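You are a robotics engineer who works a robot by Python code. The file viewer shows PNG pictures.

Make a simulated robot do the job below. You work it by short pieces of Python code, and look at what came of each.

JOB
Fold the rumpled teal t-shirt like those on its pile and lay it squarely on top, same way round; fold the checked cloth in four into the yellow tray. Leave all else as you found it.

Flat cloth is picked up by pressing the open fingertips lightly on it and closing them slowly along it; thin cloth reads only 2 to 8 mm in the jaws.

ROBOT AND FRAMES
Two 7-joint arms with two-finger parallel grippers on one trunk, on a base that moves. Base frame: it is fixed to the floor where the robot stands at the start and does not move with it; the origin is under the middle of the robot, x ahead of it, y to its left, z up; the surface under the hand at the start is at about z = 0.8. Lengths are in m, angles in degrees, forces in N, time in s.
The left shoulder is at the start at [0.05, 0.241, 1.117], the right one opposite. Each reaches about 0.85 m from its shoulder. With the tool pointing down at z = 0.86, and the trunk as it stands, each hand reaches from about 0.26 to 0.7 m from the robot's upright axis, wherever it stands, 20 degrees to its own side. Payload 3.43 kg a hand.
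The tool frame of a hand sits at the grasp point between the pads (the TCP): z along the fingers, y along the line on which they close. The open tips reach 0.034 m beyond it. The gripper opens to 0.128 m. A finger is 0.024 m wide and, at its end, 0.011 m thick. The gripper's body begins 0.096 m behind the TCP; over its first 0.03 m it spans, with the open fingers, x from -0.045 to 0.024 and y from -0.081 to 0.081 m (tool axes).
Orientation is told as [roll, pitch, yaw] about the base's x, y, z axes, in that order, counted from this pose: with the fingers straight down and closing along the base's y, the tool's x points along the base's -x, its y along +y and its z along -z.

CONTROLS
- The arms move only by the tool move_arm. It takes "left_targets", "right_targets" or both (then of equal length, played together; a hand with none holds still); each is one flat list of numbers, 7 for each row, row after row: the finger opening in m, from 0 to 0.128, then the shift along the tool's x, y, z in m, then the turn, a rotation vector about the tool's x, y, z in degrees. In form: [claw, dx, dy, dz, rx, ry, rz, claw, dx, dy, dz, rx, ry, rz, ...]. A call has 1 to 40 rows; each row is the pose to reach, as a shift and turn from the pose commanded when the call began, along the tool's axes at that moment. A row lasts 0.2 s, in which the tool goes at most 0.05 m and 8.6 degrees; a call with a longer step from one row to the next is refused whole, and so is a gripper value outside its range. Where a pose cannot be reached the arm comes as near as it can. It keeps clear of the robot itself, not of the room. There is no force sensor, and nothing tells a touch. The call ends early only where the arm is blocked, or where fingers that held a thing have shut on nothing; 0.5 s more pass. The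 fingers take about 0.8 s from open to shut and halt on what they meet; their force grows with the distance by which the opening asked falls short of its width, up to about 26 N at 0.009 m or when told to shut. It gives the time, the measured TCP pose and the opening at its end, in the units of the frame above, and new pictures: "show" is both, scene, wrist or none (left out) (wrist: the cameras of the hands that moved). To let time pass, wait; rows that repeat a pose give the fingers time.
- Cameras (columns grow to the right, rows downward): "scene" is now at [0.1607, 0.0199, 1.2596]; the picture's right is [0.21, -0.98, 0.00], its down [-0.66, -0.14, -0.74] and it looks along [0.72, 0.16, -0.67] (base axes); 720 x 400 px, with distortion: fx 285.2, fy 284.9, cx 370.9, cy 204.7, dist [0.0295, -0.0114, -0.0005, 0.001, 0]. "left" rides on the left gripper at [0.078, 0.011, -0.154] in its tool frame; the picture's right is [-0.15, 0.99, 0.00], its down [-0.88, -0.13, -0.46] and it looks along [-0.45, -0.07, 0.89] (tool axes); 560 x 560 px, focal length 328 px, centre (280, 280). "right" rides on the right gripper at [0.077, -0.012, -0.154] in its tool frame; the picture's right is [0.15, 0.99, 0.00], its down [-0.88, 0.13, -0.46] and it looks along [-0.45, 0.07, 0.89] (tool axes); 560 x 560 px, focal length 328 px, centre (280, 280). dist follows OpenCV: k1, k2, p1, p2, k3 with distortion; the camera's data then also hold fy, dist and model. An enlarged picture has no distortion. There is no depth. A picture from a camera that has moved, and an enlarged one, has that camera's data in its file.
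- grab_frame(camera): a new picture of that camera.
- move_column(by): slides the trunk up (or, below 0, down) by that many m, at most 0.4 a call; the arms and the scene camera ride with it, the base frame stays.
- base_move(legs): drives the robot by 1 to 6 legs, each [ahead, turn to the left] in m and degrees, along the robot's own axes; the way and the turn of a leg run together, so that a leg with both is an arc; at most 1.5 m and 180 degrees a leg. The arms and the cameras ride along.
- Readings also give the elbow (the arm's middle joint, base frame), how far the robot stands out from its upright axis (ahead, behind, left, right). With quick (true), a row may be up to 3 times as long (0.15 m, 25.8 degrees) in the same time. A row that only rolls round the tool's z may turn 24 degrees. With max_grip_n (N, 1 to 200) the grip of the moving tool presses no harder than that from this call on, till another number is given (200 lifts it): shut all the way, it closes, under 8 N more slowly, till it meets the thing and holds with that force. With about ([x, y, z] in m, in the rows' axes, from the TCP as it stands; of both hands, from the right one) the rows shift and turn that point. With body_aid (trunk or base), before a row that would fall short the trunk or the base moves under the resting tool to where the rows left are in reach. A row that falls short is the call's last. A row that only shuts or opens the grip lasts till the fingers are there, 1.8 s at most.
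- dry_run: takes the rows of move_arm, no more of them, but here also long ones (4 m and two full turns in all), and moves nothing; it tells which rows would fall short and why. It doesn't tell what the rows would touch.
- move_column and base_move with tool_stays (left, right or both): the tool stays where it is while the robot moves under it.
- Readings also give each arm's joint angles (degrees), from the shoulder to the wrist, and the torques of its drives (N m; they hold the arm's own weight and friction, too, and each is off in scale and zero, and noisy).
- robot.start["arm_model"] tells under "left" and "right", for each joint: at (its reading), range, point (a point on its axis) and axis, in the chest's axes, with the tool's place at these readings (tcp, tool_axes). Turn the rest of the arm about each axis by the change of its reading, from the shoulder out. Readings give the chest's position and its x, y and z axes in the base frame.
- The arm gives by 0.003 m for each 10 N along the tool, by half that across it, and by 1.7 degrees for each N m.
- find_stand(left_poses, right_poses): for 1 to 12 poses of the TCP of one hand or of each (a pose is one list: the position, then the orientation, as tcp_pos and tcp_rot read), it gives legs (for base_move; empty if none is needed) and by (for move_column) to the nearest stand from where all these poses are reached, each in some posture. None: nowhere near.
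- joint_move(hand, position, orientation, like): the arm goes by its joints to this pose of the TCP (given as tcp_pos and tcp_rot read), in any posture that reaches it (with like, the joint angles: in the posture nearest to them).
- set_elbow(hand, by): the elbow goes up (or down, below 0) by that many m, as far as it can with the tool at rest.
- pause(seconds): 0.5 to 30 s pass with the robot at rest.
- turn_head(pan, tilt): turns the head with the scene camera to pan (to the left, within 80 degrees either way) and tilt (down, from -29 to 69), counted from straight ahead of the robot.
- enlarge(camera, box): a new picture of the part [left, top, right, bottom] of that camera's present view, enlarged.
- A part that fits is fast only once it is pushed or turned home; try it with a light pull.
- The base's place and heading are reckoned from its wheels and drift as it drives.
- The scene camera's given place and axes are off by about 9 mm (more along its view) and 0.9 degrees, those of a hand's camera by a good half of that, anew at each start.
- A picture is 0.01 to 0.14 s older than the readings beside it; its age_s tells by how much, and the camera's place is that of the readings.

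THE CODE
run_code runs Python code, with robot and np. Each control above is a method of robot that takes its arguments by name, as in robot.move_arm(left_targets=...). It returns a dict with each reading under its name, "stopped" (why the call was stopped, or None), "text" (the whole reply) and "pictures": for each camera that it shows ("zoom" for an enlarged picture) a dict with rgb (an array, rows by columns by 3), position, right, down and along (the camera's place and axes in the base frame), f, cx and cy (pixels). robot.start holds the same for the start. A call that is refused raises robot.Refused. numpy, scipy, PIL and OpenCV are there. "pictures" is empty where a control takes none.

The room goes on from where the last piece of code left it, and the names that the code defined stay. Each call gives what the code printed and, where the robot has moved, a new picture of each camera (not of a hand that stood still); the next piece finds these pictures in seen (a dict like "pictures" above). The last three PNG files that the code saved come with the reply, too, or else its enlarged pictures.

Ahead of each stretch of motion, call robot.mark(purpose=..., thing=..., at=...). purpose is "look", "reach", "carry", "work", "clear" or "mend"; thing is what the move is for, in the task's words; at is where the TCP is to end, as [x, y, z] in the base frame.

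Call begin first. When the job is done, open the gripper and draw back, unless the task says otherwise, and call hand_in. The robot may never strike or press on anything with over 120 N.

Request:
begin()

```text
The code runs in /workdir/runs/start0.
clock: 0.0
left_tcp_pos: [0.3761, 0.2286, 0.9707]
left_tcp_rot: [0.0, 0.1, 0.0]
left_opening: 0.1281
left_joint angles: [103.0, 56.5, -87.2, 120.2, -76.7, 98.2, -115.1]
left_joint torques: [10.41, -1.86, 5.53, -0.03, 0.01, 0.04, 0.13]
left_elbow: [0.233, 0.489, 1.16]
right_tcp_pos: [0.4875, -0.1426, 1.0504]
right_tcp_rot: [0.0, 0.0, 0.0]
right_opening: 0.1281
right_joint angles: [116.7, 29.1, -98.1, 84.2, -67.4, 97.4, -125.1]
right_joint torques: [12.91, -1.43, 5.19, -1.29, 0.04, 0.14, 0.13]
right_elbow: [0.302, -0.375, 1.24]
trunk travel left (down, up): [-0.288, 0.113]
robot x, y, heading: [-0.0024, -0.0005, 0.3]
stands out: [0.54, 0.28, 0.55, 0.44]
chest position: [-0.0, -0.0, 1.1166]
chest axes: [[1.0, 0.0, 0.0], [0.0, 1.0, 0.0], [0.0, 0.0, 1.0]]
head pan, tilt: [12.4, 42.3]
at 0 s; pictures: scene, right, left
```

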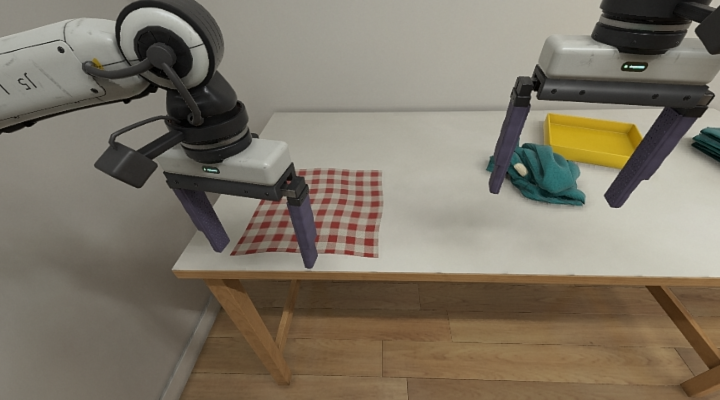

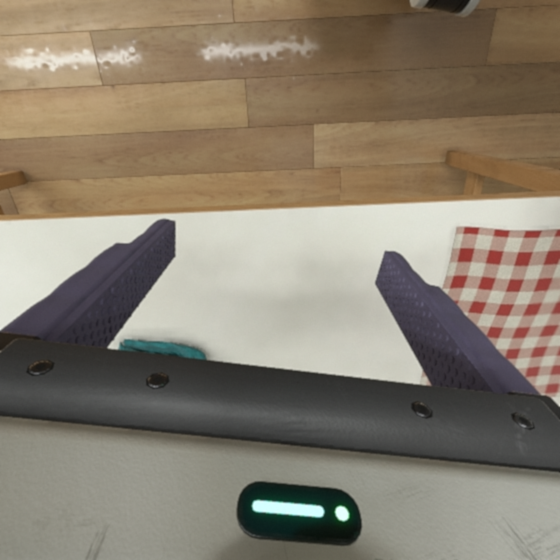

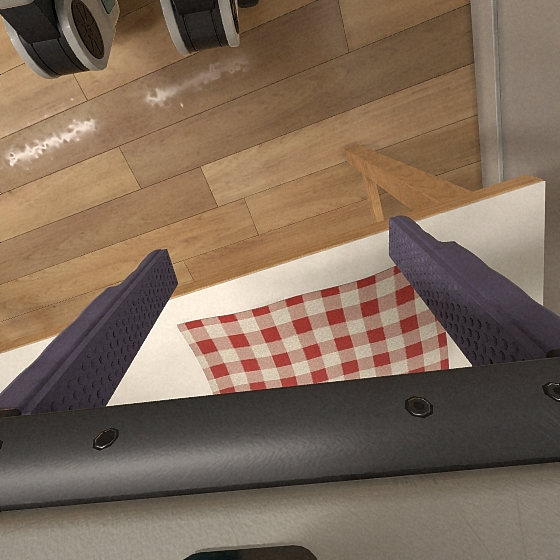

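```python
import numpy as np, cv2
from PIL import Image
print({k:v for k,v in robot.start.items() if k not in('pictures','text')})
for k,p in robot.start['pictures'].items():
    print(k,{a:b for a,b in p.items() if a!='rgb'})
P0=robot.start['pictures']['scene']
robot.mark(purpose="look", thing="pile of t-shirts", at=[0.4875,-0.1426,1.0504])
r=robot.turn_head(pan=-28,tilt=38)
print(r['text'])
P1=r['pictures']['scene']
print({a:b for a,b in P1.items() if a!='rgb'})
```

```text
{'stopped': None, 'clock': 0.0, 'left_tcp_pos': [0.3761, 0.2286, 0.9707], 'left_tcp_rot': [0.0, 0.1, 0.0], 'left_opening': 0.1281, 'left_joint angles': [103.0, 56.5, -87.2, 120.2, -76.7, 98.2, -115.1], 'left_joint torques': [10.41, -1.86, 5.53, -0.03, 0.01, 0.04, 0.13], 'left_elbow': [0.233, 0.489, 1.16], 'right_tcp_pos': [0.4875, -0.1426, 1.0504], 'right_tcp_rot': [0.0, 0.0, 0.0], 'right_opening': 0.1281, 'right_joint angles': [116.7, 29.1, -98.1, 84.2, -67.4, 97.4, -125.1], 'right_joint torques': [12.91, -1.43, 5.19, -1.29, 0.04, 0.14, 0.13], 'right_elbow': [0.302, -0.375, 1.24], 'trunk travel left (down, up)': [-0.288, 0.113], 'robot x, y, heading': [-0.0024, -0.0005, 0.3], 'stands out': [0.54, 0.28, 0.55, 0.44], 'chest position': [-0.0, -0.0, 1.1166], 'chest axes': [[1.0, 0.0, 0.0], [0.0, 1.0, 0.0], [0.0, 0.0, 1.0]], 'head pan, tilt': [12.4, 42.3], 'arm_model': {'left': {'at': [103.03, 56.47, -87.17, 120.22, -76.75, 98.16, -115.07], 'range': [[-66.0, 170.0], [-23.0, 147.0], [-147.0, 147.0], [2.0, 144.0], [-164.0, 164.0], [-115.0, 115.0], [-172.0, 172.0]], 'point': [[0.05, 0.1767, 0.0], [0.05, 0.2411, 0.0], [0.1001, 0.3187, 0.0116], [0.2328, 0.4885, 0.0433], [0.2906, 0.4113, 0.0614], [0.3763, 0.2285, 0.0901], [0.3763, 0.2285, 0.0351]], 'axis': [[0.0, -1.0, 0.0], [-0.2254, 0.0, 0.9743], [-0.5382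, -0.8336, -0.1245], [0.2652, -0.0273, -0.9638], [-0.4204, 0.8963, -0.141], [0.9054, 0.4245, -0.0007], [0.001, -0.0004, 1.0]], 'slides': [False, False, False, False, False, False, False], 'tcp': [0.3761, 0.2286, -0.1459], 'tool_axes': [[-1.0, -0.0009, 0.001], [-0.0009, 1.0, 0.0005], [-0.001, 0.0004, -1.0]]}, 'right': {'at': [116.68, 29.09, -98.12, 84.15, -67.37, 97.42, -125.13], 'range': [[-66.0, 170.0], [-23.0, 147.0], [-147.0, 147.0], [2.0, 144.0], [-164.0, 164.0], [-115.0, 115.0], [-172.0, 172.0]], 'point': [[0.05, -0.1768, 0.0], [0.05, -0.2412, 0.0], [0.1226, -0.2864, 0.0365], [0.3019, -0.3746, 0.1234], [0.3712, -0.3081, 0.1435], [0.4876, -0.1427, 0.1698], [0.4876, -0.1427, 0.1148]], 'axis': [[0.0, -1.0, 0.0], [0.449, 0.0, -0.8935], [0.7808, -0.4862, 0.3923], [-0.3831, 0.1235, 0.9154], [0.5705, 0.8111, 0.1293], [-0.818, 0.5752, 0.0005], [-0.0003, 0.0004, -1.0]], 'slides': [False, False, False, False, False, False, False], 'tcp': [0.4875, -0.1426, -0.0662], 'tool_axes': [[-1.0, -0.0003, 0.0003], [-0.0003, 1.0, 0.0004], [-0.0003, 0.0004, -1.0]]}}}
scene {'position': array([0.1607, 0.0199, 1.2596]), 'right': array([ 0.214 , -0.9768,  0.    ]), 'down': array([-0.6573, -0.144 , -0.7397]), 'along': array([ 0.7226,  0.1583, -0.6729]), 'f': 285.2, 'cx': 370.9, 'cy': 204.7, 'fy': 284.9, 'dist': array([ 0.0295, -0.0114, -0.0005,  0.001 ,  0.    ]), 'model': 'radial', 'age_s': 0.042}
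right {'position': array([ 0.4099, -0.1542,  1.2039]), 'right': array([-1.453e-01,  9.894e-01, -9.000e-04]), 'down': array([0.8802, 0.1297, 0.4565]), 'along': array([ 0.4517,  0.0655, -0.8897]), 'f': 328.4, 'cx': 280.0, 'cy': 280.0, 'age_s': 0.031}
left {'position': array([0.299 , 0.2399, 1.1241]), 'right': array([ 1.472e-01,  9.891e-01, -6.000e-04]), 'down': array([ 0.8804, -0.1307,  0.456 ]), 'along': array([ 0.4509, -0.0676, -0.89  ]), 'f': 328.4, 'cx': 280.0, 'cy': 280.0, 'age_s': 0.05}
clock: 1.5
left_tcp_pos: [0.3761, 0.2286, 0.9707]
left_tcp_rot: [0.0, 0.1, 0.0]
left_opening: 0.1281
left_joint angles: [103.0, 56.5, -87.2, 120.2, -76.7, 98.2, -115.1]
left_joint torques: [10.34, -1.79, 5.62, -0.14, -0.03, 0.05, 0.13]
left_elbow: [0.233, 0.489, 1.16]
right_tcp_pos: [0.4875, -0.1426, 1.0504]
right_tcp_rot: [0.0, 0.0, 0.0]
right_opening: 0.1281
right_joint angles: [116.7, 29.1, -98.1, 84.2, -67.4, 97.4, -125.1]
right_joint torques: [12.91, -1.56, 5.51, -1.38, 0.06, 0.17, 0.12]
right_elbow: [0.302, -0.375, 1.24]
trunk travel left (down, up): [-0.288, 0.113]
robot x, y, heading: [-0.0024, -0.0005, 0.3]
stands out: [0.54, 0.28, 0.55, 0.44]
chest position: [-0.0, -0.0, 1.1166]
chest axes: [[1.0, 0.0, 0.0], [0.0, 1.0, 0.0], [0.0, 0.0, 1.0]]
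head pan, tilt: [-27.9, 37.9]
{'position': array([ 0.1553, -0.0451,  1.2668]), 'right': array([-0.4684, -0.8835,  0.    ]), 'down': array([-0.5428,  0.2877, -0.7891]), 'along': array([ 0.6972, -0.3696, -0.6143]), 'f': 285.2, 'cx': 370.9, 'cy': 204.7, 'fy': 284.9, 'dist': array([ 0.0295, -0.0114, -0.0005,  0.001 ,  0.    ]), 'model': 'radial', 'age_s': 0.049}
at 1 s; pictures: scene
```

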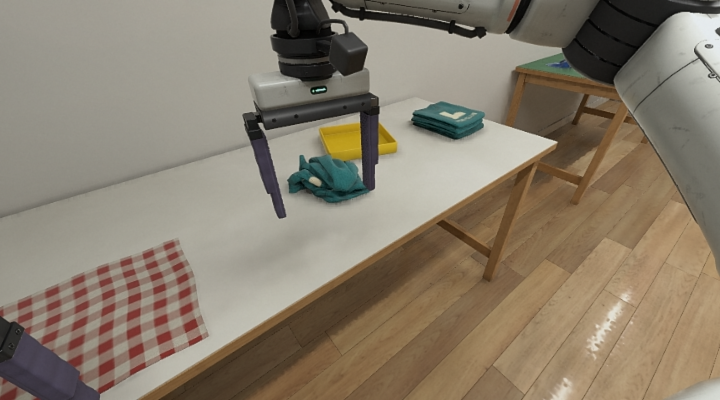

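```python
def save(p,name):
    Image.fromarray(np.asarray(p['rgb'] if isinstance(p,dict) else p).astype(np.uint8)).save(name)
def ray(p,u,v):
    if 'dist' in p and p['dist'] is not None:
        K=np.array([[p['f'],0,p['cx']],[0,p.get('fy',p['f']),p['cy']],[0,0,1.]])
        x,y=cv2.undistortPoints(np.array([[[u,v]]],float),K,np.array(p['dist']))[0,0]
    else:
        x=(u-p['cx'])/p['f']; y=(v-p['cy'])/p.get('fy',p['f'])
    d=np.array(p['along'])+x*np.array(p['right'])+y*np.array(p['down'])
    return np.array(p['position']),d/np.linalg.norm(d)
def hit(p,u,v,z=0.8):
    o,d=ray(p,u,v); return o+d*(z-o[2])/d[2]
def proj(p,X):
    X=np.atleast_2d(np.array(X,float))-np.array(p['position'])
    c=np.stack([X@np.array(p['right']),X@np.array(p['down']),X@np.array(p['along'])],1)
    K=np.array([[p['f'],0,p['cx']],[0,p.get('fy',p['f']),p['cy']],[0,0,1.]])
    dist=np.array(p['dist']) if p.get('dist') is not None else np.zeros(5)
    x=c[:,0]/c[:,2]; y=c[:,1]/c[:,2]; r2=x*x+y*y
    k1,k2,p1,p2,k3=dist
    rad=1+k1*r2+k2*r2*r2+k3*r2**3
    xd=x*rad+2*p1*x*y+p2*(r2+2*x*x); yd=y*rad+p1*(r2+2*y*y)+2*p2*x*y
    uv=np.stack([K[0,0]*xd+K[0,2],K[1,1]*yd+K[1,2]],1)
    uv[(c[:,2]<=0.01)|(r2>3.5)]=-1000
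    return uv
def tri(obs):
    A=np.zeros((3,3));b=np.zeros(3)
    for p,u,v in obs:
        o,d=ray(p,u,v);M=np.eye(3)-np.outer(d,d);A+=M;b+=M@o
    X=np.linalg.solve(A,b)
    return X,[float(np.linalg.norm(np.cross(X-ray(p,u,v)[0],ray(p,u,v)[1]))) for p,u,v in obs]
def ortho(p,x0,x1,y0,y1,z=0.8,s=1000,name=None,grid=0.05):
    H=int(round((x1-x0)*s));W=int(round((y1-y0)*s))
    xs=x1-(np.arange(H)+.5)/s; ys=y1-(np.arange(W)+.5)/s
    X,Y=np.meshgrid(xs,ys,indexing='ij')
    uv=proj(p,np.stack([X.ravel(),Y.ravel(),np.full(X.size,z)],1)).astype(np.float32)
    im=cv2.remap(np.ascontiguousarray(p['rgb']).astype(np.uint8),uv[:,0].reshape(H,W),uv[:,1].reshape(H,W),cv2.INTER_CUBIC)
    if grid:
        ov=im.copy()
        for k in range(int(np.ceil(x0/grid-1e-6)),int(np.floor(x1/grid+1e-6))+1):
            r=int(round((x1-k*grid)*s)); cv2.line(ov,(0,r),(W,r),(0,0,255),1)
        for k in range(int(np.ceil(y0/grid-1e-6)),int(np.floor(y1/grid+1e-6))+1):
            c=int(round((y1-k*grid)*s)); cv2.line(ov,(c,0),(c,H),(0,0,255),1)
        im=cv2.addWeighted(im,0.75,ov,0.25,0)
        for k in range(int(np.ceil(x0/grid-1e-6)),int(np.floor(x1/grid+1e-6))+1):
            r=int(round((x1-k*grid)*s)); cv2.putText(im,'%.2f'%(k*grid),(2,r-2),0,0.38,(255,0,255),1,cv2.LINE_AA)
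        for k in range(int(np.ceil(y0/grid-1e-6)),int(np.floor(y1/grid+1e-6))+1):
            c=int(round((y1-k*grid)*s)); cv2.putText(im,'%.2f'%(k*grid),(c+2,12),0,0.38,(255,0,255),1,cv2.LINE_AA)
    if name: save(im,name)
    return im
Z1=robot.enlarge(camera='scene',box=[395,80,505,150])['pictures']['zoom']; save(Z1,'a.png')
Z2=robot.enlarge(camera='scene',box=[270,110,410,215])['pictures']['zoom']; save(Z2,'b.png')
print(Z1['rgb'].shape,{a:b for a,b in Z1.items() if a!='rgb'})
ortho(P1,0.3,1.3,-1.3,0.5,s=700,name='c.png',grid=0.1)
for uv in [(557,143),(417,97),(140,399)]: print(hit(P1,*uv))
for uv in [(173,270),(274,112),(719,277)]: print(hit(P0,*uv))
```

```text
(399, 720, 3) {'position': array([ 0.1553, -0.0451,  1.2668]), 'right': array([-0.4684, -0.8835,  0.    ]), 'down': array([-0.5428,  0.2877, -0.7891]), 'along': array([ 0.6972, -0.3696, -0.6143]), 'f': 1630.0, 'cx': -88.4, 'cy': 708.9, 'age_s': 0.049}
[ 0.69104146 -1.09234055  0.8       ]
[ 1.36922492 -0.95575927  0.8       ]
[0.44344043 0.17044462 0.8       ]
[0.39373827 0.45538968 0.8       ]
[1.07524036 0.58708614 0.8       ]
[ 0.59721968 -0.53983685  0.8       ]
at 1 s; pictures: a.png, b.png, c.png
```

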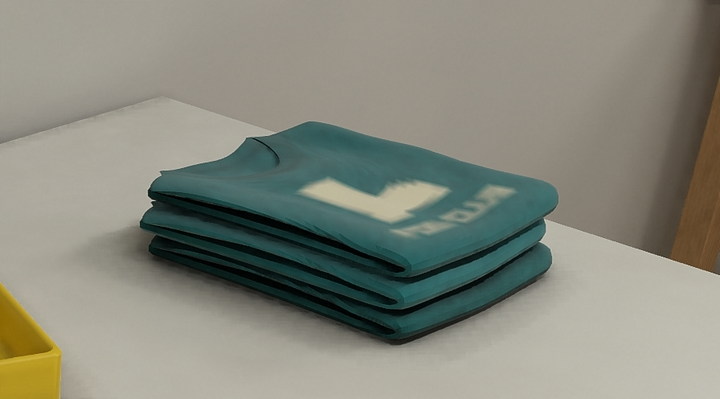

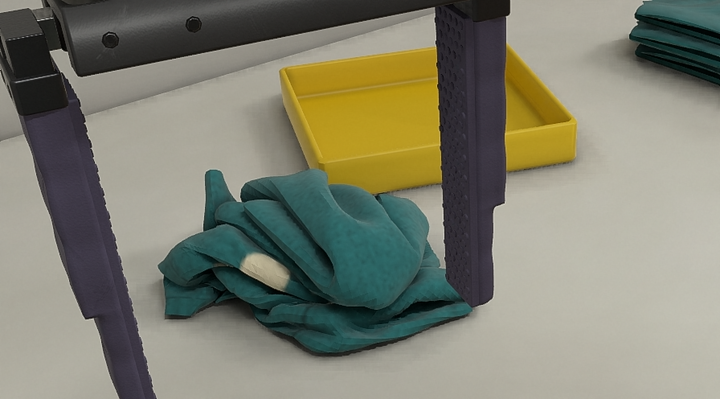

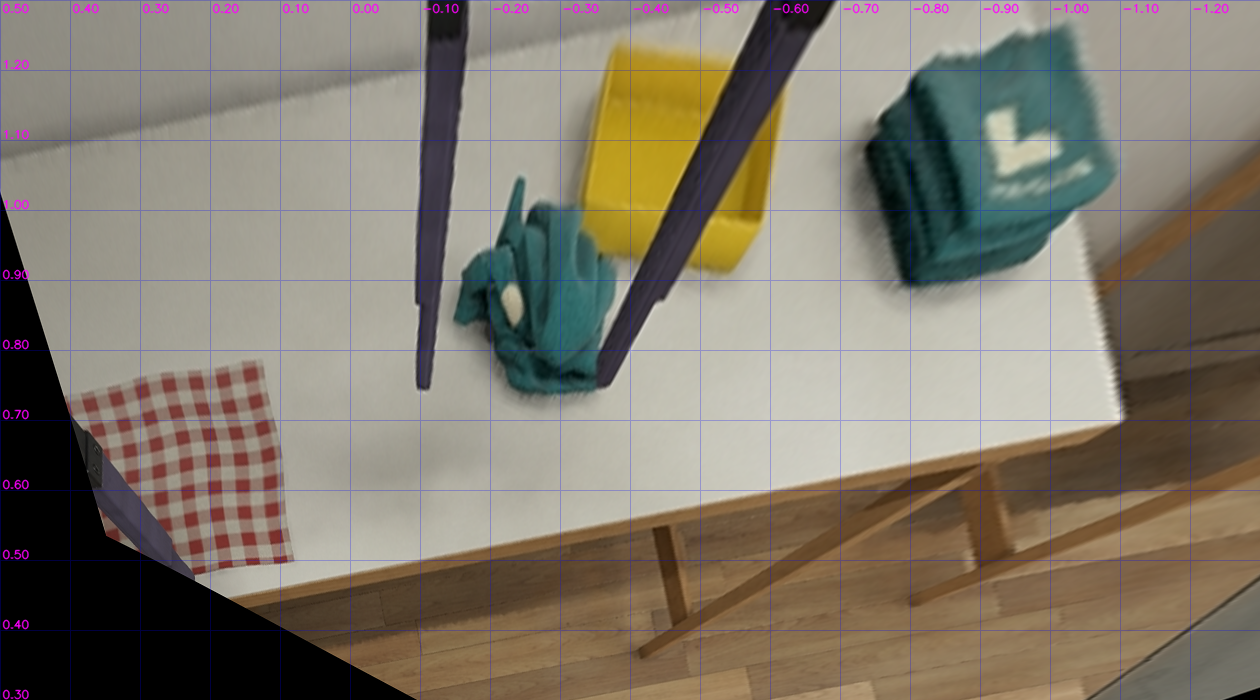

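```python
Z3=robot.enlarge(camera='scene',box=[408,98,458,142])['pictures']['zoom']; 
print(Z3['rgb'].shape,Z3['f'])
def gam(im,g=0.6): return (255*(np.asarray(im)/255.)**g).astype(np.uint8)
save(cv2.resize(gam(Z1['rgb'][100:360,120:580]),None,fx=3,fy=3,interpolation=cv2.INTER_CUBIC),'a.png')
Z4=robot.enlarge(camera='scene',box=[275,145,385,210])['pictures']['zoom']
save(cv2.resize(gam(Z4['rgb'],0.8),None,fx=2,fy=2,interpolation=cv2.INTER_CUBIC),'b.png')
Z5=robot.enlarge(camera='scene',box=[0,220,240,400])['pictures']['zoom']; save(Z5,'c.png')
```

```text
(399, 720, 3) 2591.4
at 1 s; pictures: a.png, b.png, c.png
```

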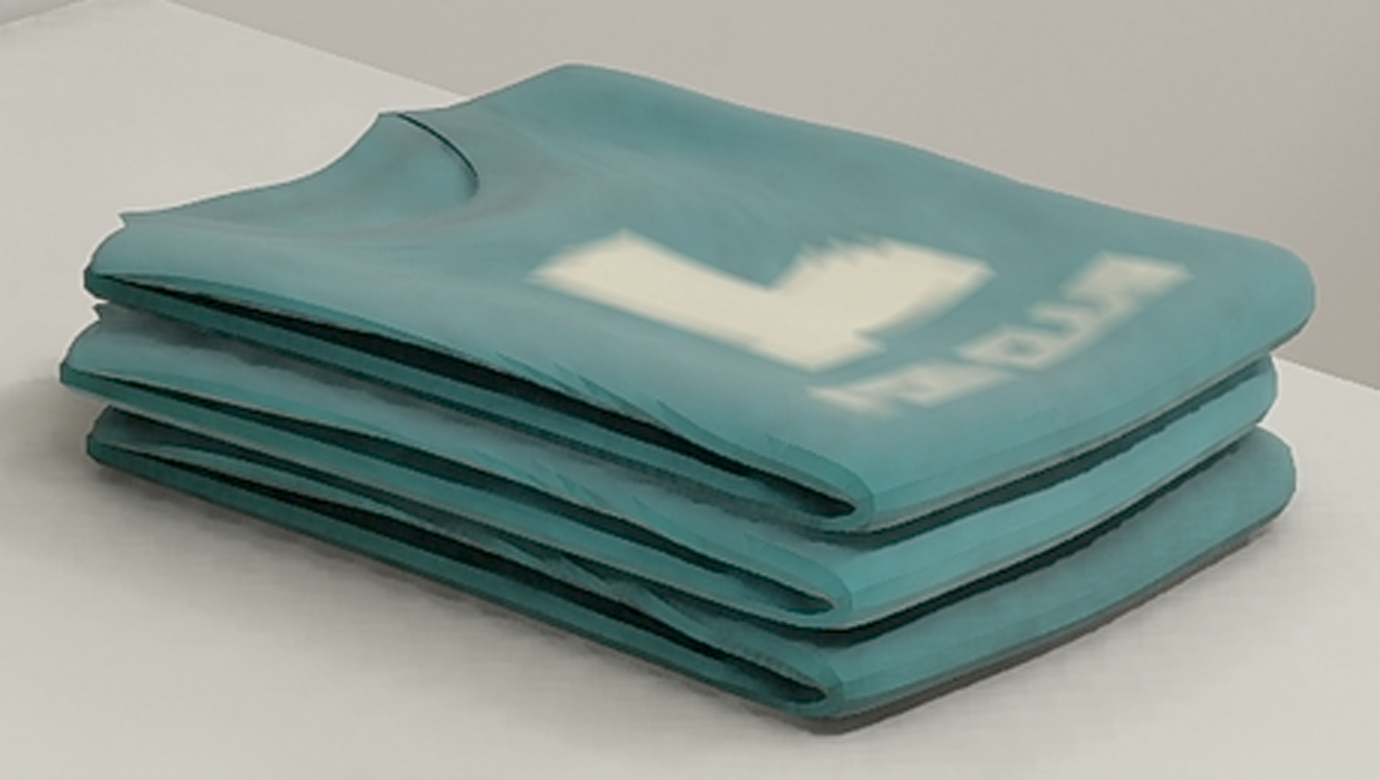

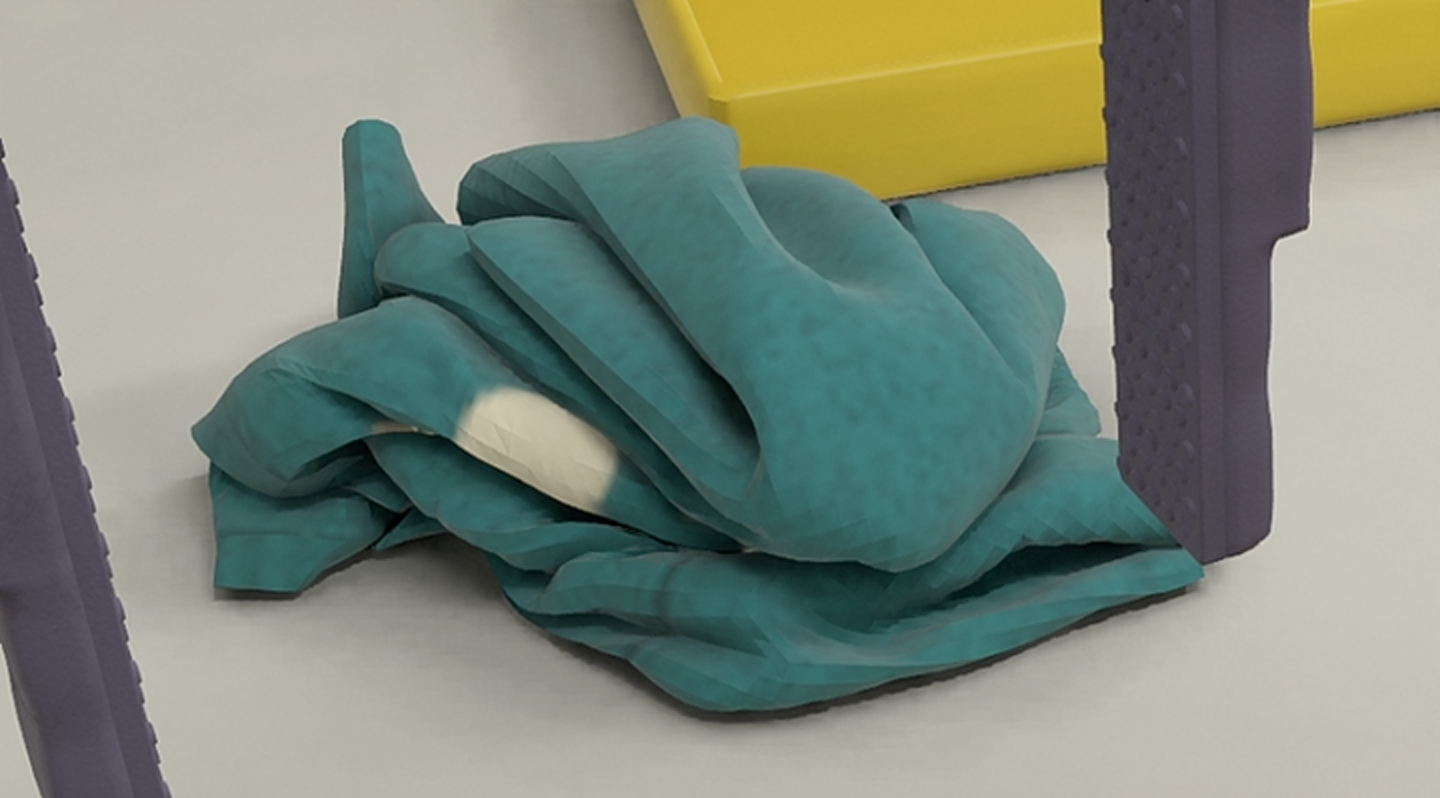

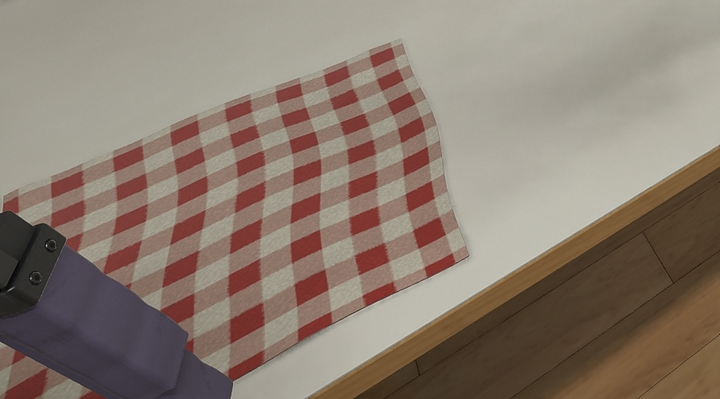

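```python
from scipy.spatial.transform import Rotation as Rot, Slerp
R0=np.diag([-1.,1,-1])
def RM(rpy): return Rot.from_euler('xyz',rpy,degrees=True).as_matrix()@R0
def RPY(R): return Rot.from_matrix(R@R0.T).as_euler('xyz',degrees=True)
last=r
def tipcorners(rd,h):
    p=np.array(rd[h+'_tcp_pos']);R=RM(rd[h+'_tcp_rot']);o=rd[h+'_opening']/2
    out=[]
    for s in(-1,1):
        out.append([p+R@np.array([x,s*y,0.034]) for x,y in[(-.012,o),(.012,o),(.012,o+.011),(-.012,o+.011)]])
    return np.array(out)
def overlay(p,rd,hands=('left','right'),k=1):
    im=cv2.resize(np.ascontiguousarray(p['rgb']).astype(np.uint8),None,fx=k,fy=k,interpolation=cv2.INTER_CUBIC)
    for h in hands:
        for q in tipcorners(rd,h):
            uv=proj(p,q)
            if (uv>-900).all(): cv2.polylines(im,[np.round((uv*k+(k-1)/2)*16).astype(np.int32)],True,(255,255,0),1,cv2.LINE_AA,4)
    return im
Za=robot.enlarge(camera='scene',box=[262,165,382,232])['pictures']['zoom']
save(overlay(Za,last,k=2),'a.png')
save(overlay(P0,robot.start,k=2),'b.png')
PL=robot.start['pictures']['left'];PR=robot.start['pictures']['right']
save(np.hstack([overlay(PL,robot.start),overlay(PR,robot.start)]),'c.png')
print(tri([(P0,378,257),(P1,208,336),(PL,177,324),(PR,457,227)]))
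print(tri([(PL,177,324),(PR,457,227)]))
print(tri([(P0,173,270),(PL,545,180)]))
print('wheels',hit(PL,60,78,0.05),hit(PL,200,55,0.05),hit(PR,445,15,0.05))
print('legs',hit(P1,488,280,0),hit(P0,285,384,0))
```

```text
(array([0.50463965, 0.08353104, 0.79851584]), [0.003068138913091564, 0.005258902918648471, 0.000948559153781752, 0.00494461694104754])
(array([0.50472001, 0.08613314, 0.80127277]), [0.0018919700027792304, 0.0018919700027793705])
(array([0.41234735, 0.50774431, 0.75457484]), [0.009283944788317542, 0.009283944788317788])
wheels [ 0.12527598 -0.35661225  0.05      ] [0.13090374 0.0442461  0.05      ] [0.10588903 0.26568015 0.05      ]
legs [ 0.71619915 -1.05375383  0.        ] [0.43739939 0.42008324 0.        ]
at 1 s; pictures: a.png, b.png, c.png
```

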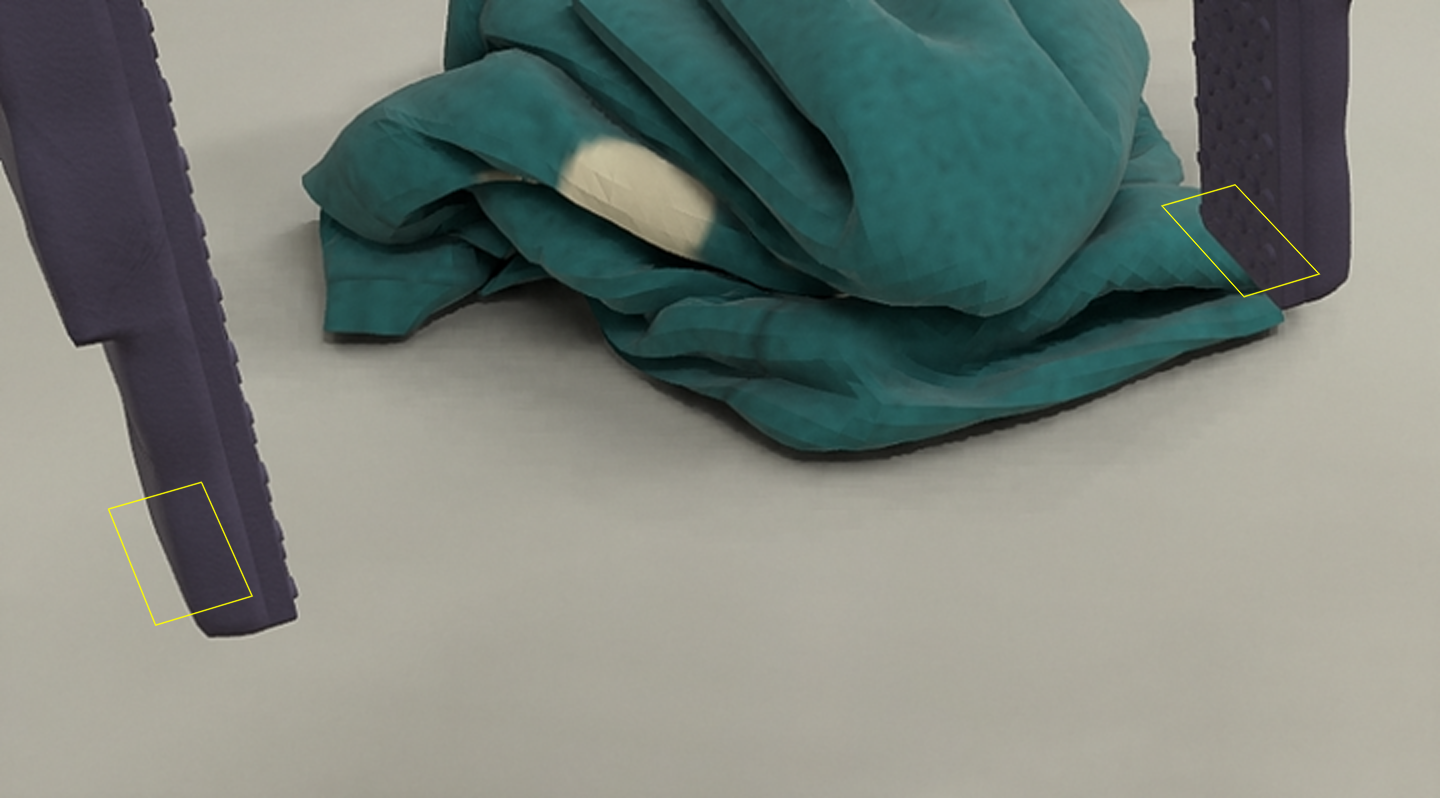

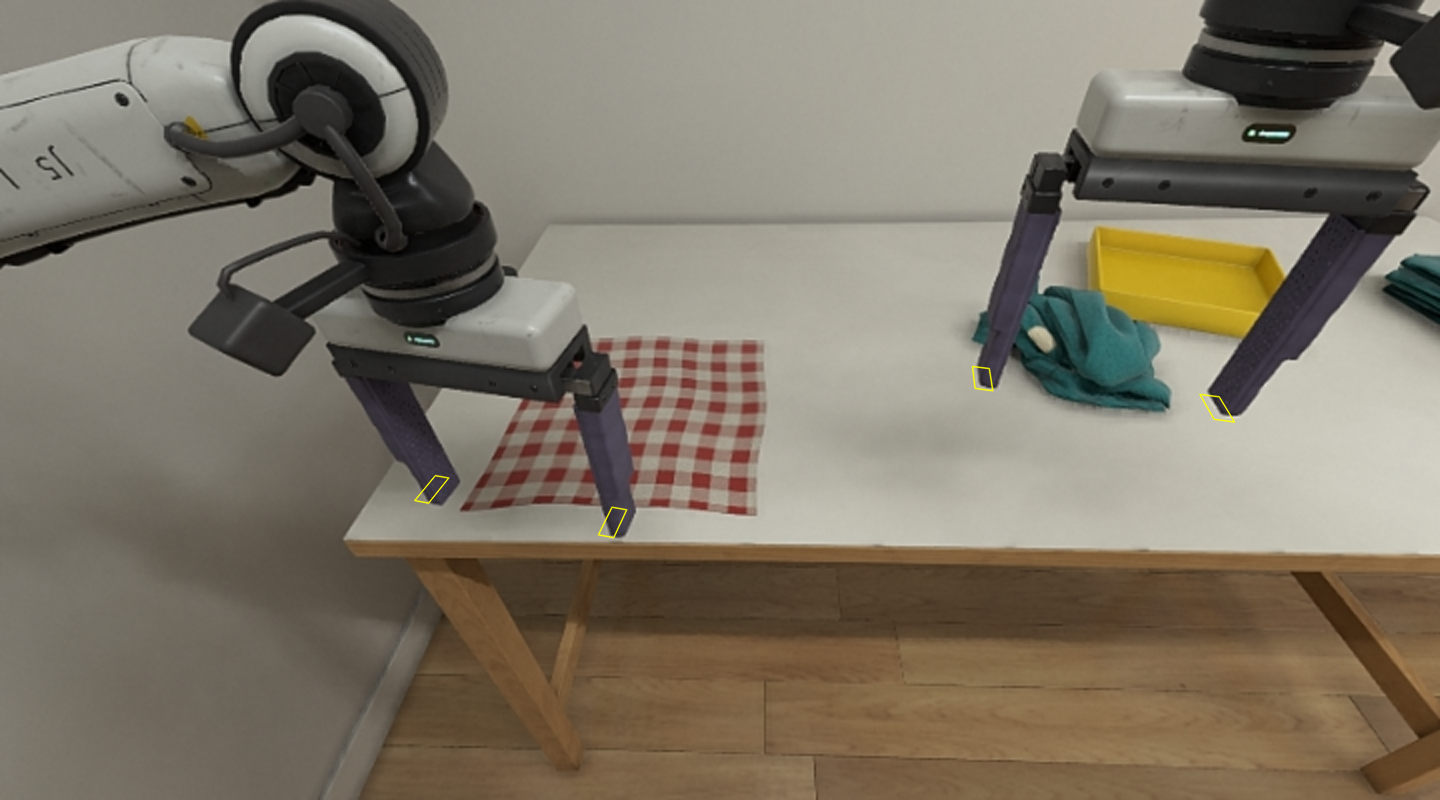

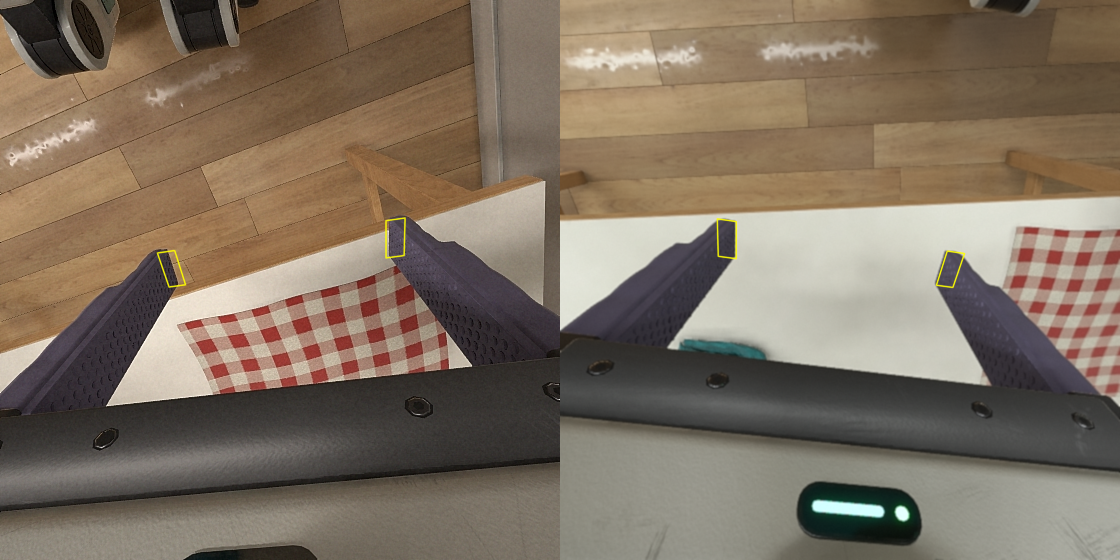

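```python
print(last['clock'])
ZL=robot.enlarge(camera='left',box=[130,190,450,370])['pictures']['zoom']
ZR=robot.enlarge(camera='right',box=[130,180,490,330])['pictures']['zoom']
print(ZL['rgb'].shape,ZR['rgb'].shape)
save(overlay(ZL,last,k=2),'a.png');save(overlay(ZR,last,k=2),'b.png')
Zb=robot.enlarge(camera='scene',box=[60,225,240,400])['pictures']['zoom']
save(overlay(Zb,last,k=2),'c.png')
for nm,p in(('ZL',ZL),('ZR',ZR),('Za',Za),('P0',P0),('Zb',Zb)):
    for h in('left','right'):
        print(nm,h,np.round(proj(p,tipcorners(last,h).reshape(-1,3))*2).tolist())
```

```text
1.5
(560, 560, 3) (560, 560, 3)
ZL left [[193.0, 575.0], [155.0, 455.0], [94.0, 464.0], [135.0, 583.0], [895.0, 481.0], [894.0, 351.0], [961.0, 341.0], [958.0, 473.0]]
ZL right [[-2000.0, -2000.0], [-2000.0, -2000.0], [-2000.0, -2000.0], [-2000.0, -2000.0], [-1054.0, 1495.0], [-1161.0, 1423.0], [-1104.0, 1418.0], [-999.0, 1490.0]]
ZR left [[1776.0, 228.0], [1851.0, 118.0], [1808.0, 110.0], [1735.0, 221.0], [2237.0, 307.0], [-2000.0, -2000.0], [-2000.0, -2000.0], [2275.0, 314.0]]
ZR right [[142.0, 570.0], [142.0, 454.0], [83.0, 446.0], [86.0, 563.0], [765.0, 653.0], [799.0, 546.0], [853.0, 554.0], [816.0, 659.0]]
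Za left [[-2169.0, 2764.0], [-2242.0, 3068.0], [-2070.0, 2991.0], [-2007.0, 2695.0], [-2000.0, -2000.0], [-2000.0, -2000.0], [-2000.0, -2000.0], [-2000.0, -2000.0]]
Za right [[1161.0, 205.0], [1243.0, 296.0], [1318.0, 273.0], [1234.0, 184.0], [200.0, 481.0], [251.0, 595.0], [155.0, 624.0], [107.0, 508.0]]
P0 left [[611.0, 506.0], [597.0, 534.0], [613.0, 537.0], [626.0, 509.0], [448.0, 477.0], [428.0, 502.0], [414.0, 500.0], [434.0, 475.0]]
P0 right [[1199.0, 393.0], [1213.0, 418.0], [1233.0, 421.0], [1218.0, 396.0], [988.0, 368.0], [992.0, 390.0], [974.0, 387.0], [971.0, 366.0]]
Zb left [[367.0, 796.0], [338.0, 914.0], [405.0, 884.0], [429.0, 769.0], [-2000.0, -2000.0], [-2000.0, -2000.0], [-2000.0, -2000.0], [-2000.0, -2000.0]]
Zb right [[1658.0, -197.0], [1690.0, -161.0], [1719.0, -170.0], [1687.0, -205.0], [1286.0, -89.0], [1305.0, -45.0], [1268.0, -34.0], [1250.0, -79.0]]
at 1 s; pictures: a.png, b.png, c.png
```

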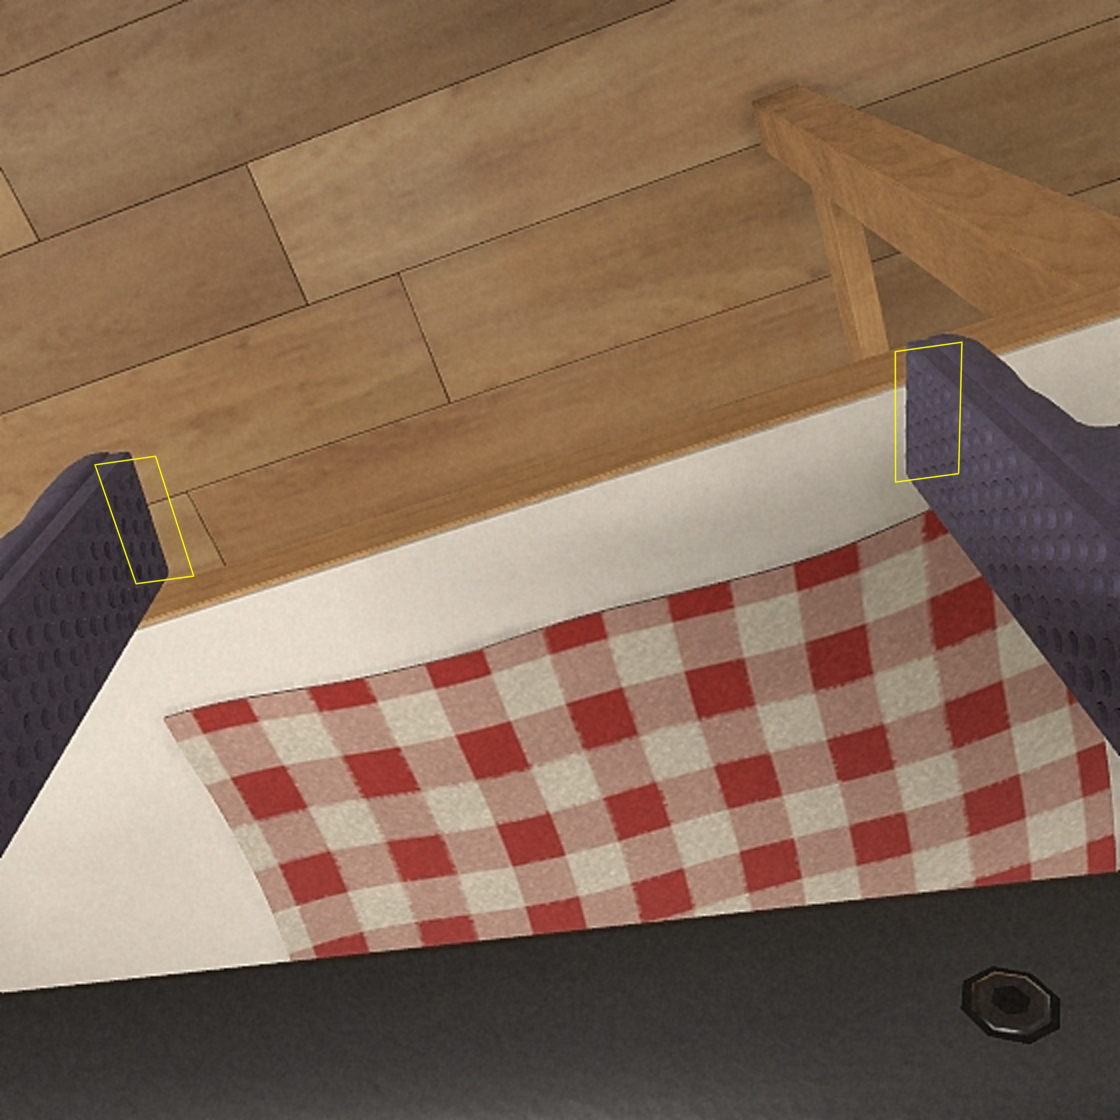

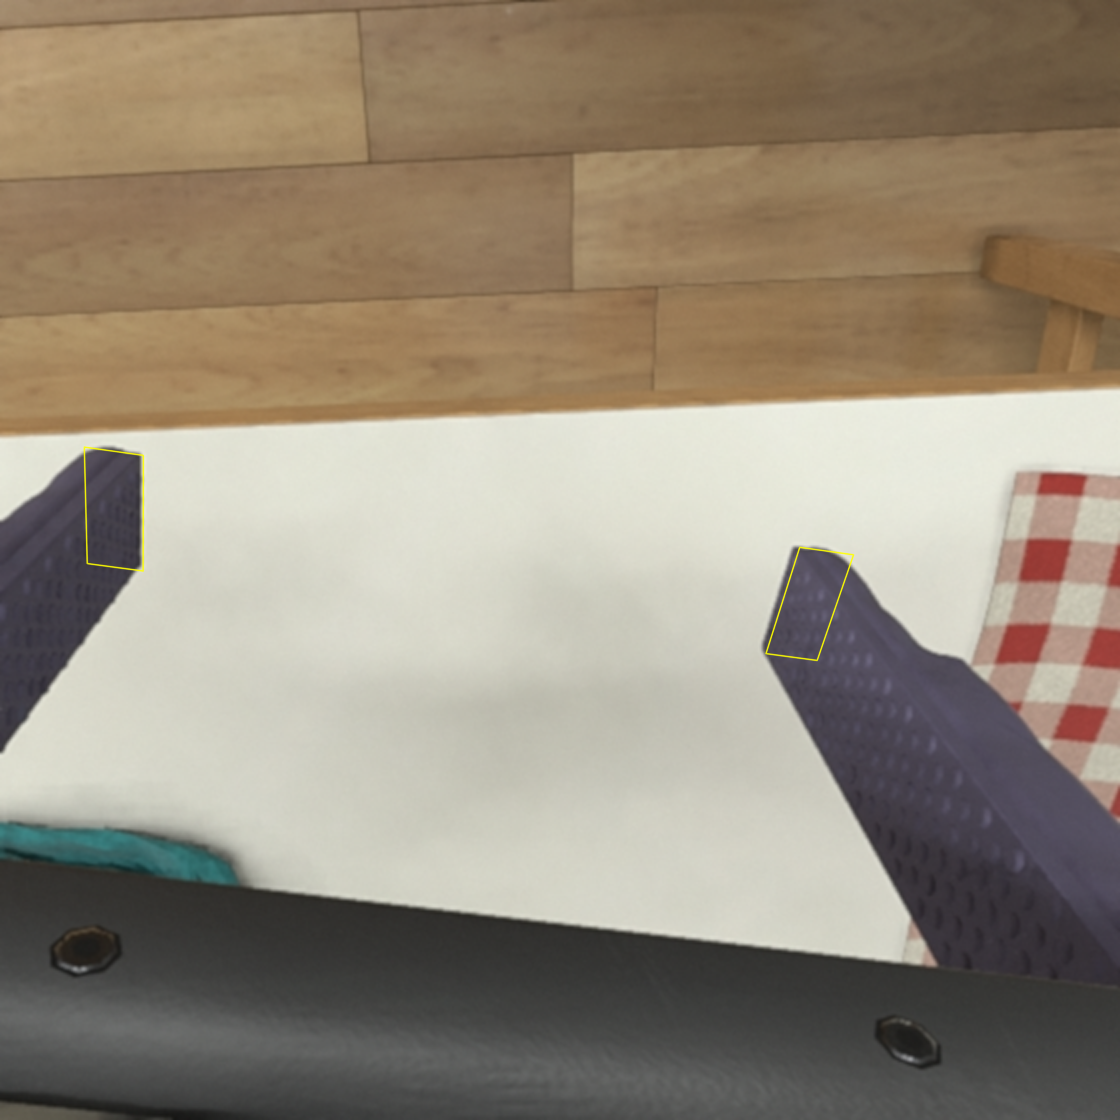

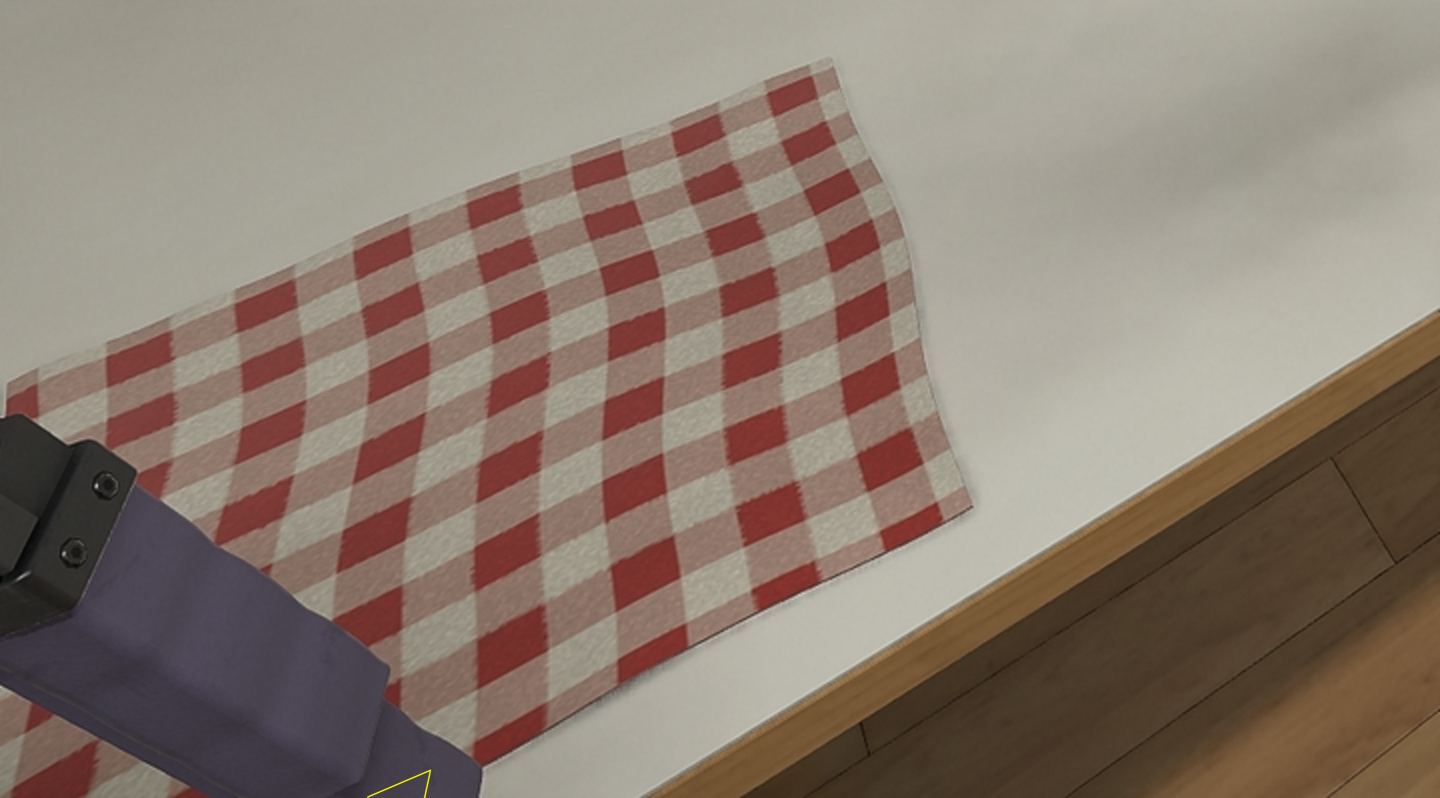

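```python
from scipy.optimize import least_squares
def corr(p,c):
    A=np.stack([p['right'],p['down'],p['along']],1).astype(float)
    q=dict(p); B=A@Rot.from_rotvec(np.radians(c[3:6])).as_matrix()
    q['position']=np.array(p['position'])+A@np.array(c[:3]); q['right'],q['down'],q['along']=B.T
    return q
def k2(u,v): return ((u-.5)/2,(v-.5)/2)
tl=tipcorners(last,'left').reshape(-1,3); tr=tipcorners(last,'right').reshape(-1,3)
# known points: (cam,pic,uv,X,sigma m)
KN=[('left',ZL,k2(168,577),tl[0],.0007),('left',ZL,k2(130,453),tl[1],.0007),('left',ZL,k2(906,476),tl[4],.0007),('left',ZL,k2(906,342),tl[5],.0007),
('right',ZR,k2(141,567),tr[0],.0007),('right',ZR,k2(142,453),tr[1],.0007),('right',ZR,k2(762,648),tr[4],.0007),('right',ZR,k2(795,546),tr[5],.0007),
('scene',Za,k2(1200,215),tr[0],.001),('scene',Za,k2(1283,309),tr[1],.001),('scene',Za,k2(298,619),tr[5],.001),
('scene',P0,k2(459,481),tl[4],.0015),('scene',P0,k2(441,506),tl[5],.0015),('scene',P0,k2(1224,418),tr[1],.002),('scene',P0,k2(999,386),tr[5],.002),('scene',P0,k2(609,537),tl[1],.002)]
# shared points: (z or None, [(cam,pic,uv)])
SH=[('T',[('left',ZL,k2(164,717)),('right',ZR,k2(1016,471)),('scene',Zb,k2(972,506)),('scene',P0,k2(756,515))]),
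('T',[('left',ZL,k2(257,724)),('right',ZR,k2(1083,496)),('scene',Zb,k2(877,530))]) ,
('T',[('scene',Zb,k2(832,58)),('scene',P0,k2(765,341))]),
('T',[('left',ZL,k2(604,612)),('scene',Zb,k2(547,728))]),
(0.0,[('left',ZL,k2(247,163)),('right',ZR,k2(573,154)),('scene',P0,k2(765,755))]),
(0.0,[('left',ZL,k2(307,303)),('right',ZR,k2(573,290)),('scene',P0,k2(765,682))]),
(0.0,[('left',ZL,k2(399,273)),('right',ZR,k2(657,287))]),
]
SH.pop(1)
CI={'scene':0,'left':6,'right':12}
def fit(KN,SH,verbose=True):
    X0=[hit(o[0][1],*o[0][2],z=0.8 if z=='T' else (z if z is not None else 0.82)) for z,o in SH]
    def res(x):
        out=[]
        for k,i in CI.items():
            s=1 if k=='scene' else .6
            out+=list(x[i:i+3]/(np.array([.005,.005,.008])*s))+list(x[i+3:i+6]/(.6*s))
        def e(cam,p,uv,X,s):
            o,d=ray(corr(p,x[CI[cam]:CI[cam]+6]),*uv); w=X-o; w=w-d*(w@d); return list(w/s)
        for cam,p,uv,X,s in KN: out+=e(cam,p,uv,X,s)
        for j,(z,ob) in enumerate(SH):
            X=x[19+3*j:22+3*j]
            if z is not None: out.append((X[2]-(x[18] if z=='T' else z))/.001)
            for cam,p,uv in ob: out+=e(cam,p,uv,X,np.linalg.norm(X-p['position'])*max(0.6/p['f'],.0012))
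        return np.array(out)
    x0=np.concatenate([np.zeros(18),[.8]]+X0)
    s=least_squares(res,x0,loss='soft_l1',f_scale=2.)
    cov=np.linalg.inv(s.jac.T@s.jac)
    if verbose:
        np.set_printoptions(precision=4,suppress=True,linewidth=150)
        print('cost',s.cost,'maxres',np.abs(s.fun).max(),np.argmax(np.abs(s.fun)));print(s.x[:18].reshape(3,6));print('sd',np.sqrt(np.diag(cov))[:18].reshape(3,6));print('ztable',s.x[18],np.sqrt(cov[18,18]));print(s.x[19:].reshape(-1,3))
    return {k:s.x[i:i+6] for k,i in CI.items()},s.x[18]
CC,ZT=fit(KN,SH)
c0=corr(P0,CC['scene']);c1=corr(P1,CC['scene'])
for uv in [(557,143),(417,97)]: print(hit(c1,*uv,z=ZT))
for uv in [(172,270),(274,112),(719,277)]: print(hit(c0,*uv,z=ZT))
print(hit(corr(Zb,CC['scene']),*k2(1440,308),z=ZT),hit(corr(Zb,CC['scene']),*k2(640,797),z=ZT))
print(hit(corr(ZR,CC['right']),*k2(0,436),z=ZT),hit(corr(ZR,CC['right']),*k2(1119,388),z=ZT))
print(hit(corr(ZL,CC['left']),*k2(140,630),z=ZT),hit(corr(ZL,CC['left']),*k2(1119,321),z=ZT))
```

```text
cost 255.96578914211463 maxres 13.909368366376027 101
[[-0.0178 -0.0505  0.0005 -6.4672  1.6039  0.3662]
 [-0.0046 -0.0002  0.011   0.0636  1.5275  0.5543]
 [-0.006   0.0003  0.0005  0.0486  1.6877 -0.2109]]
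sd [[0.0038 0.0027 0.0019 0.3316 0.4738 0.1679]
 [0.0014 0.0009 0.0012 0.2489 0.3594 0.2404]
 [0.0015 0.0009 0.0012 0.2279 0.3604 0.2055]]
ztable 0.7959773540522181 0.0022708201819460275
[[ 0.5015  0.0953  0.7982]
 [ 0.7552  0.124   0.7962]
 [ 0.4895  0.2412  0.793 ]
 [ 0.4253 -0.0114 -0.0001]
 [ 0.5606  0.0149  0.0001]
 [ 0.5435  0.1077  0.0001]]
[ 0.6032 -0.9854  0.796 ]
[ 1.1099 -0.7888  0.796 ]
[0.3831 0.4602 0.796 ]
[0.9486 0.5009 0.796 ]
[ 0.5771 -0.5668  0.796 ]
[ 0.4871 -0.0866  0.796 ] [0.4492 0.2031 0.796 ]
[ 0.5536 -0.3176  0.796 ] [0.464  0.1257 0.796 ]
[0.4706 0.0955 0.796 ] [0.4161 0.3982 0.796 ]
at 1 s; pictures: none, as the robot has not moved
```

```python
for z,ob in SH:
    print(z,[ (c,np.round(hit(p,*uv,z=0.8 if z=='T' else z),3).tolist()) for c,p,uv in ob])
print([np.round(hit(P0,*k2(*uv),z=0),3).tolist() for uv in[(765,755),(765,682),(815,757),(895,623),(903,680),(838,622)]])
print([np.round(hit(Zb,*k2(*uv),z=0),3).tolist() for uv in[(1333,459),(1396,562),(862,722),(868,755)]])
print([np.round(hit(ZL,*k2(*uv),z=0),3).tolist() for uv in[(247,163),(307,303),(399,273),(450,403),(39,240),(187,491)]])
print([np.round(hit(ZR,*k2(*uv),z=0),3).tolist() for uv in[(358,11),(369,163),(573,154),(573,290),(657,287)]])
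```

```text
T [('left', [0.504, 0.085, 0.8]), ('right', [0.506, 0.087, 0.8]), ('scene', [0.498, 0.079, 0.8]), ('scene', [0.505, 0.081, 0.8])]
T [('scene', [0.784, 0.124, 0.8]), ('scene', [0.799, 0.128, 0.8])]
T [('left', [0.485, 0.238, 0.8]), ('scene', [0.482, 0.205, 0.8])]
0.0 [('left', [0.418, -0.041, 0.0]), ('right', [0.431, -0.038, 0.0]), ('scene', [0.54, 0.058, 0.0])]
0.0 [('left', [0.555, -0.017, 0.0]), ('right', [0.567, -0.012, 0.0]), ('scene', [0.676, 0.083, 0.0])]
0.0 [('left', [0.539, 0.079, 0.0]), ('right', [0.55, 0.081, 0.0])]
[[0.54, 0.058, 0.0], [0.676, 0.083, 0.0], [0.558, -0.038, 0.0], [0.872, -0.186, 0.0], [0.744, -0.205, 0.0], [0.845, -0.057, 0.0]]
[[0.965, -0.037, 0.0], [0.834, -0.062, 0.0], [0.918, 0.391, 0.0], [0.886, 0.387, 0.0]]
[[0.418, -0.041, 0.0], [0.555, -0.017, 0.0], [0.539, 0.079, 0.0], [0.677, 0.105, 0.0], [0.457, -0.257, 0.0], [0.733, -0.19, 0.0]]
[[0.335, -0.277, 0.0], [0.471, -0.252, 0.0], [0.431, -0.038, 0.0], [0.567, -0.012, 0.0], [0.55, 0.081, 0.0]]
at 1 s; pictures: none, as the robot has not moved
```

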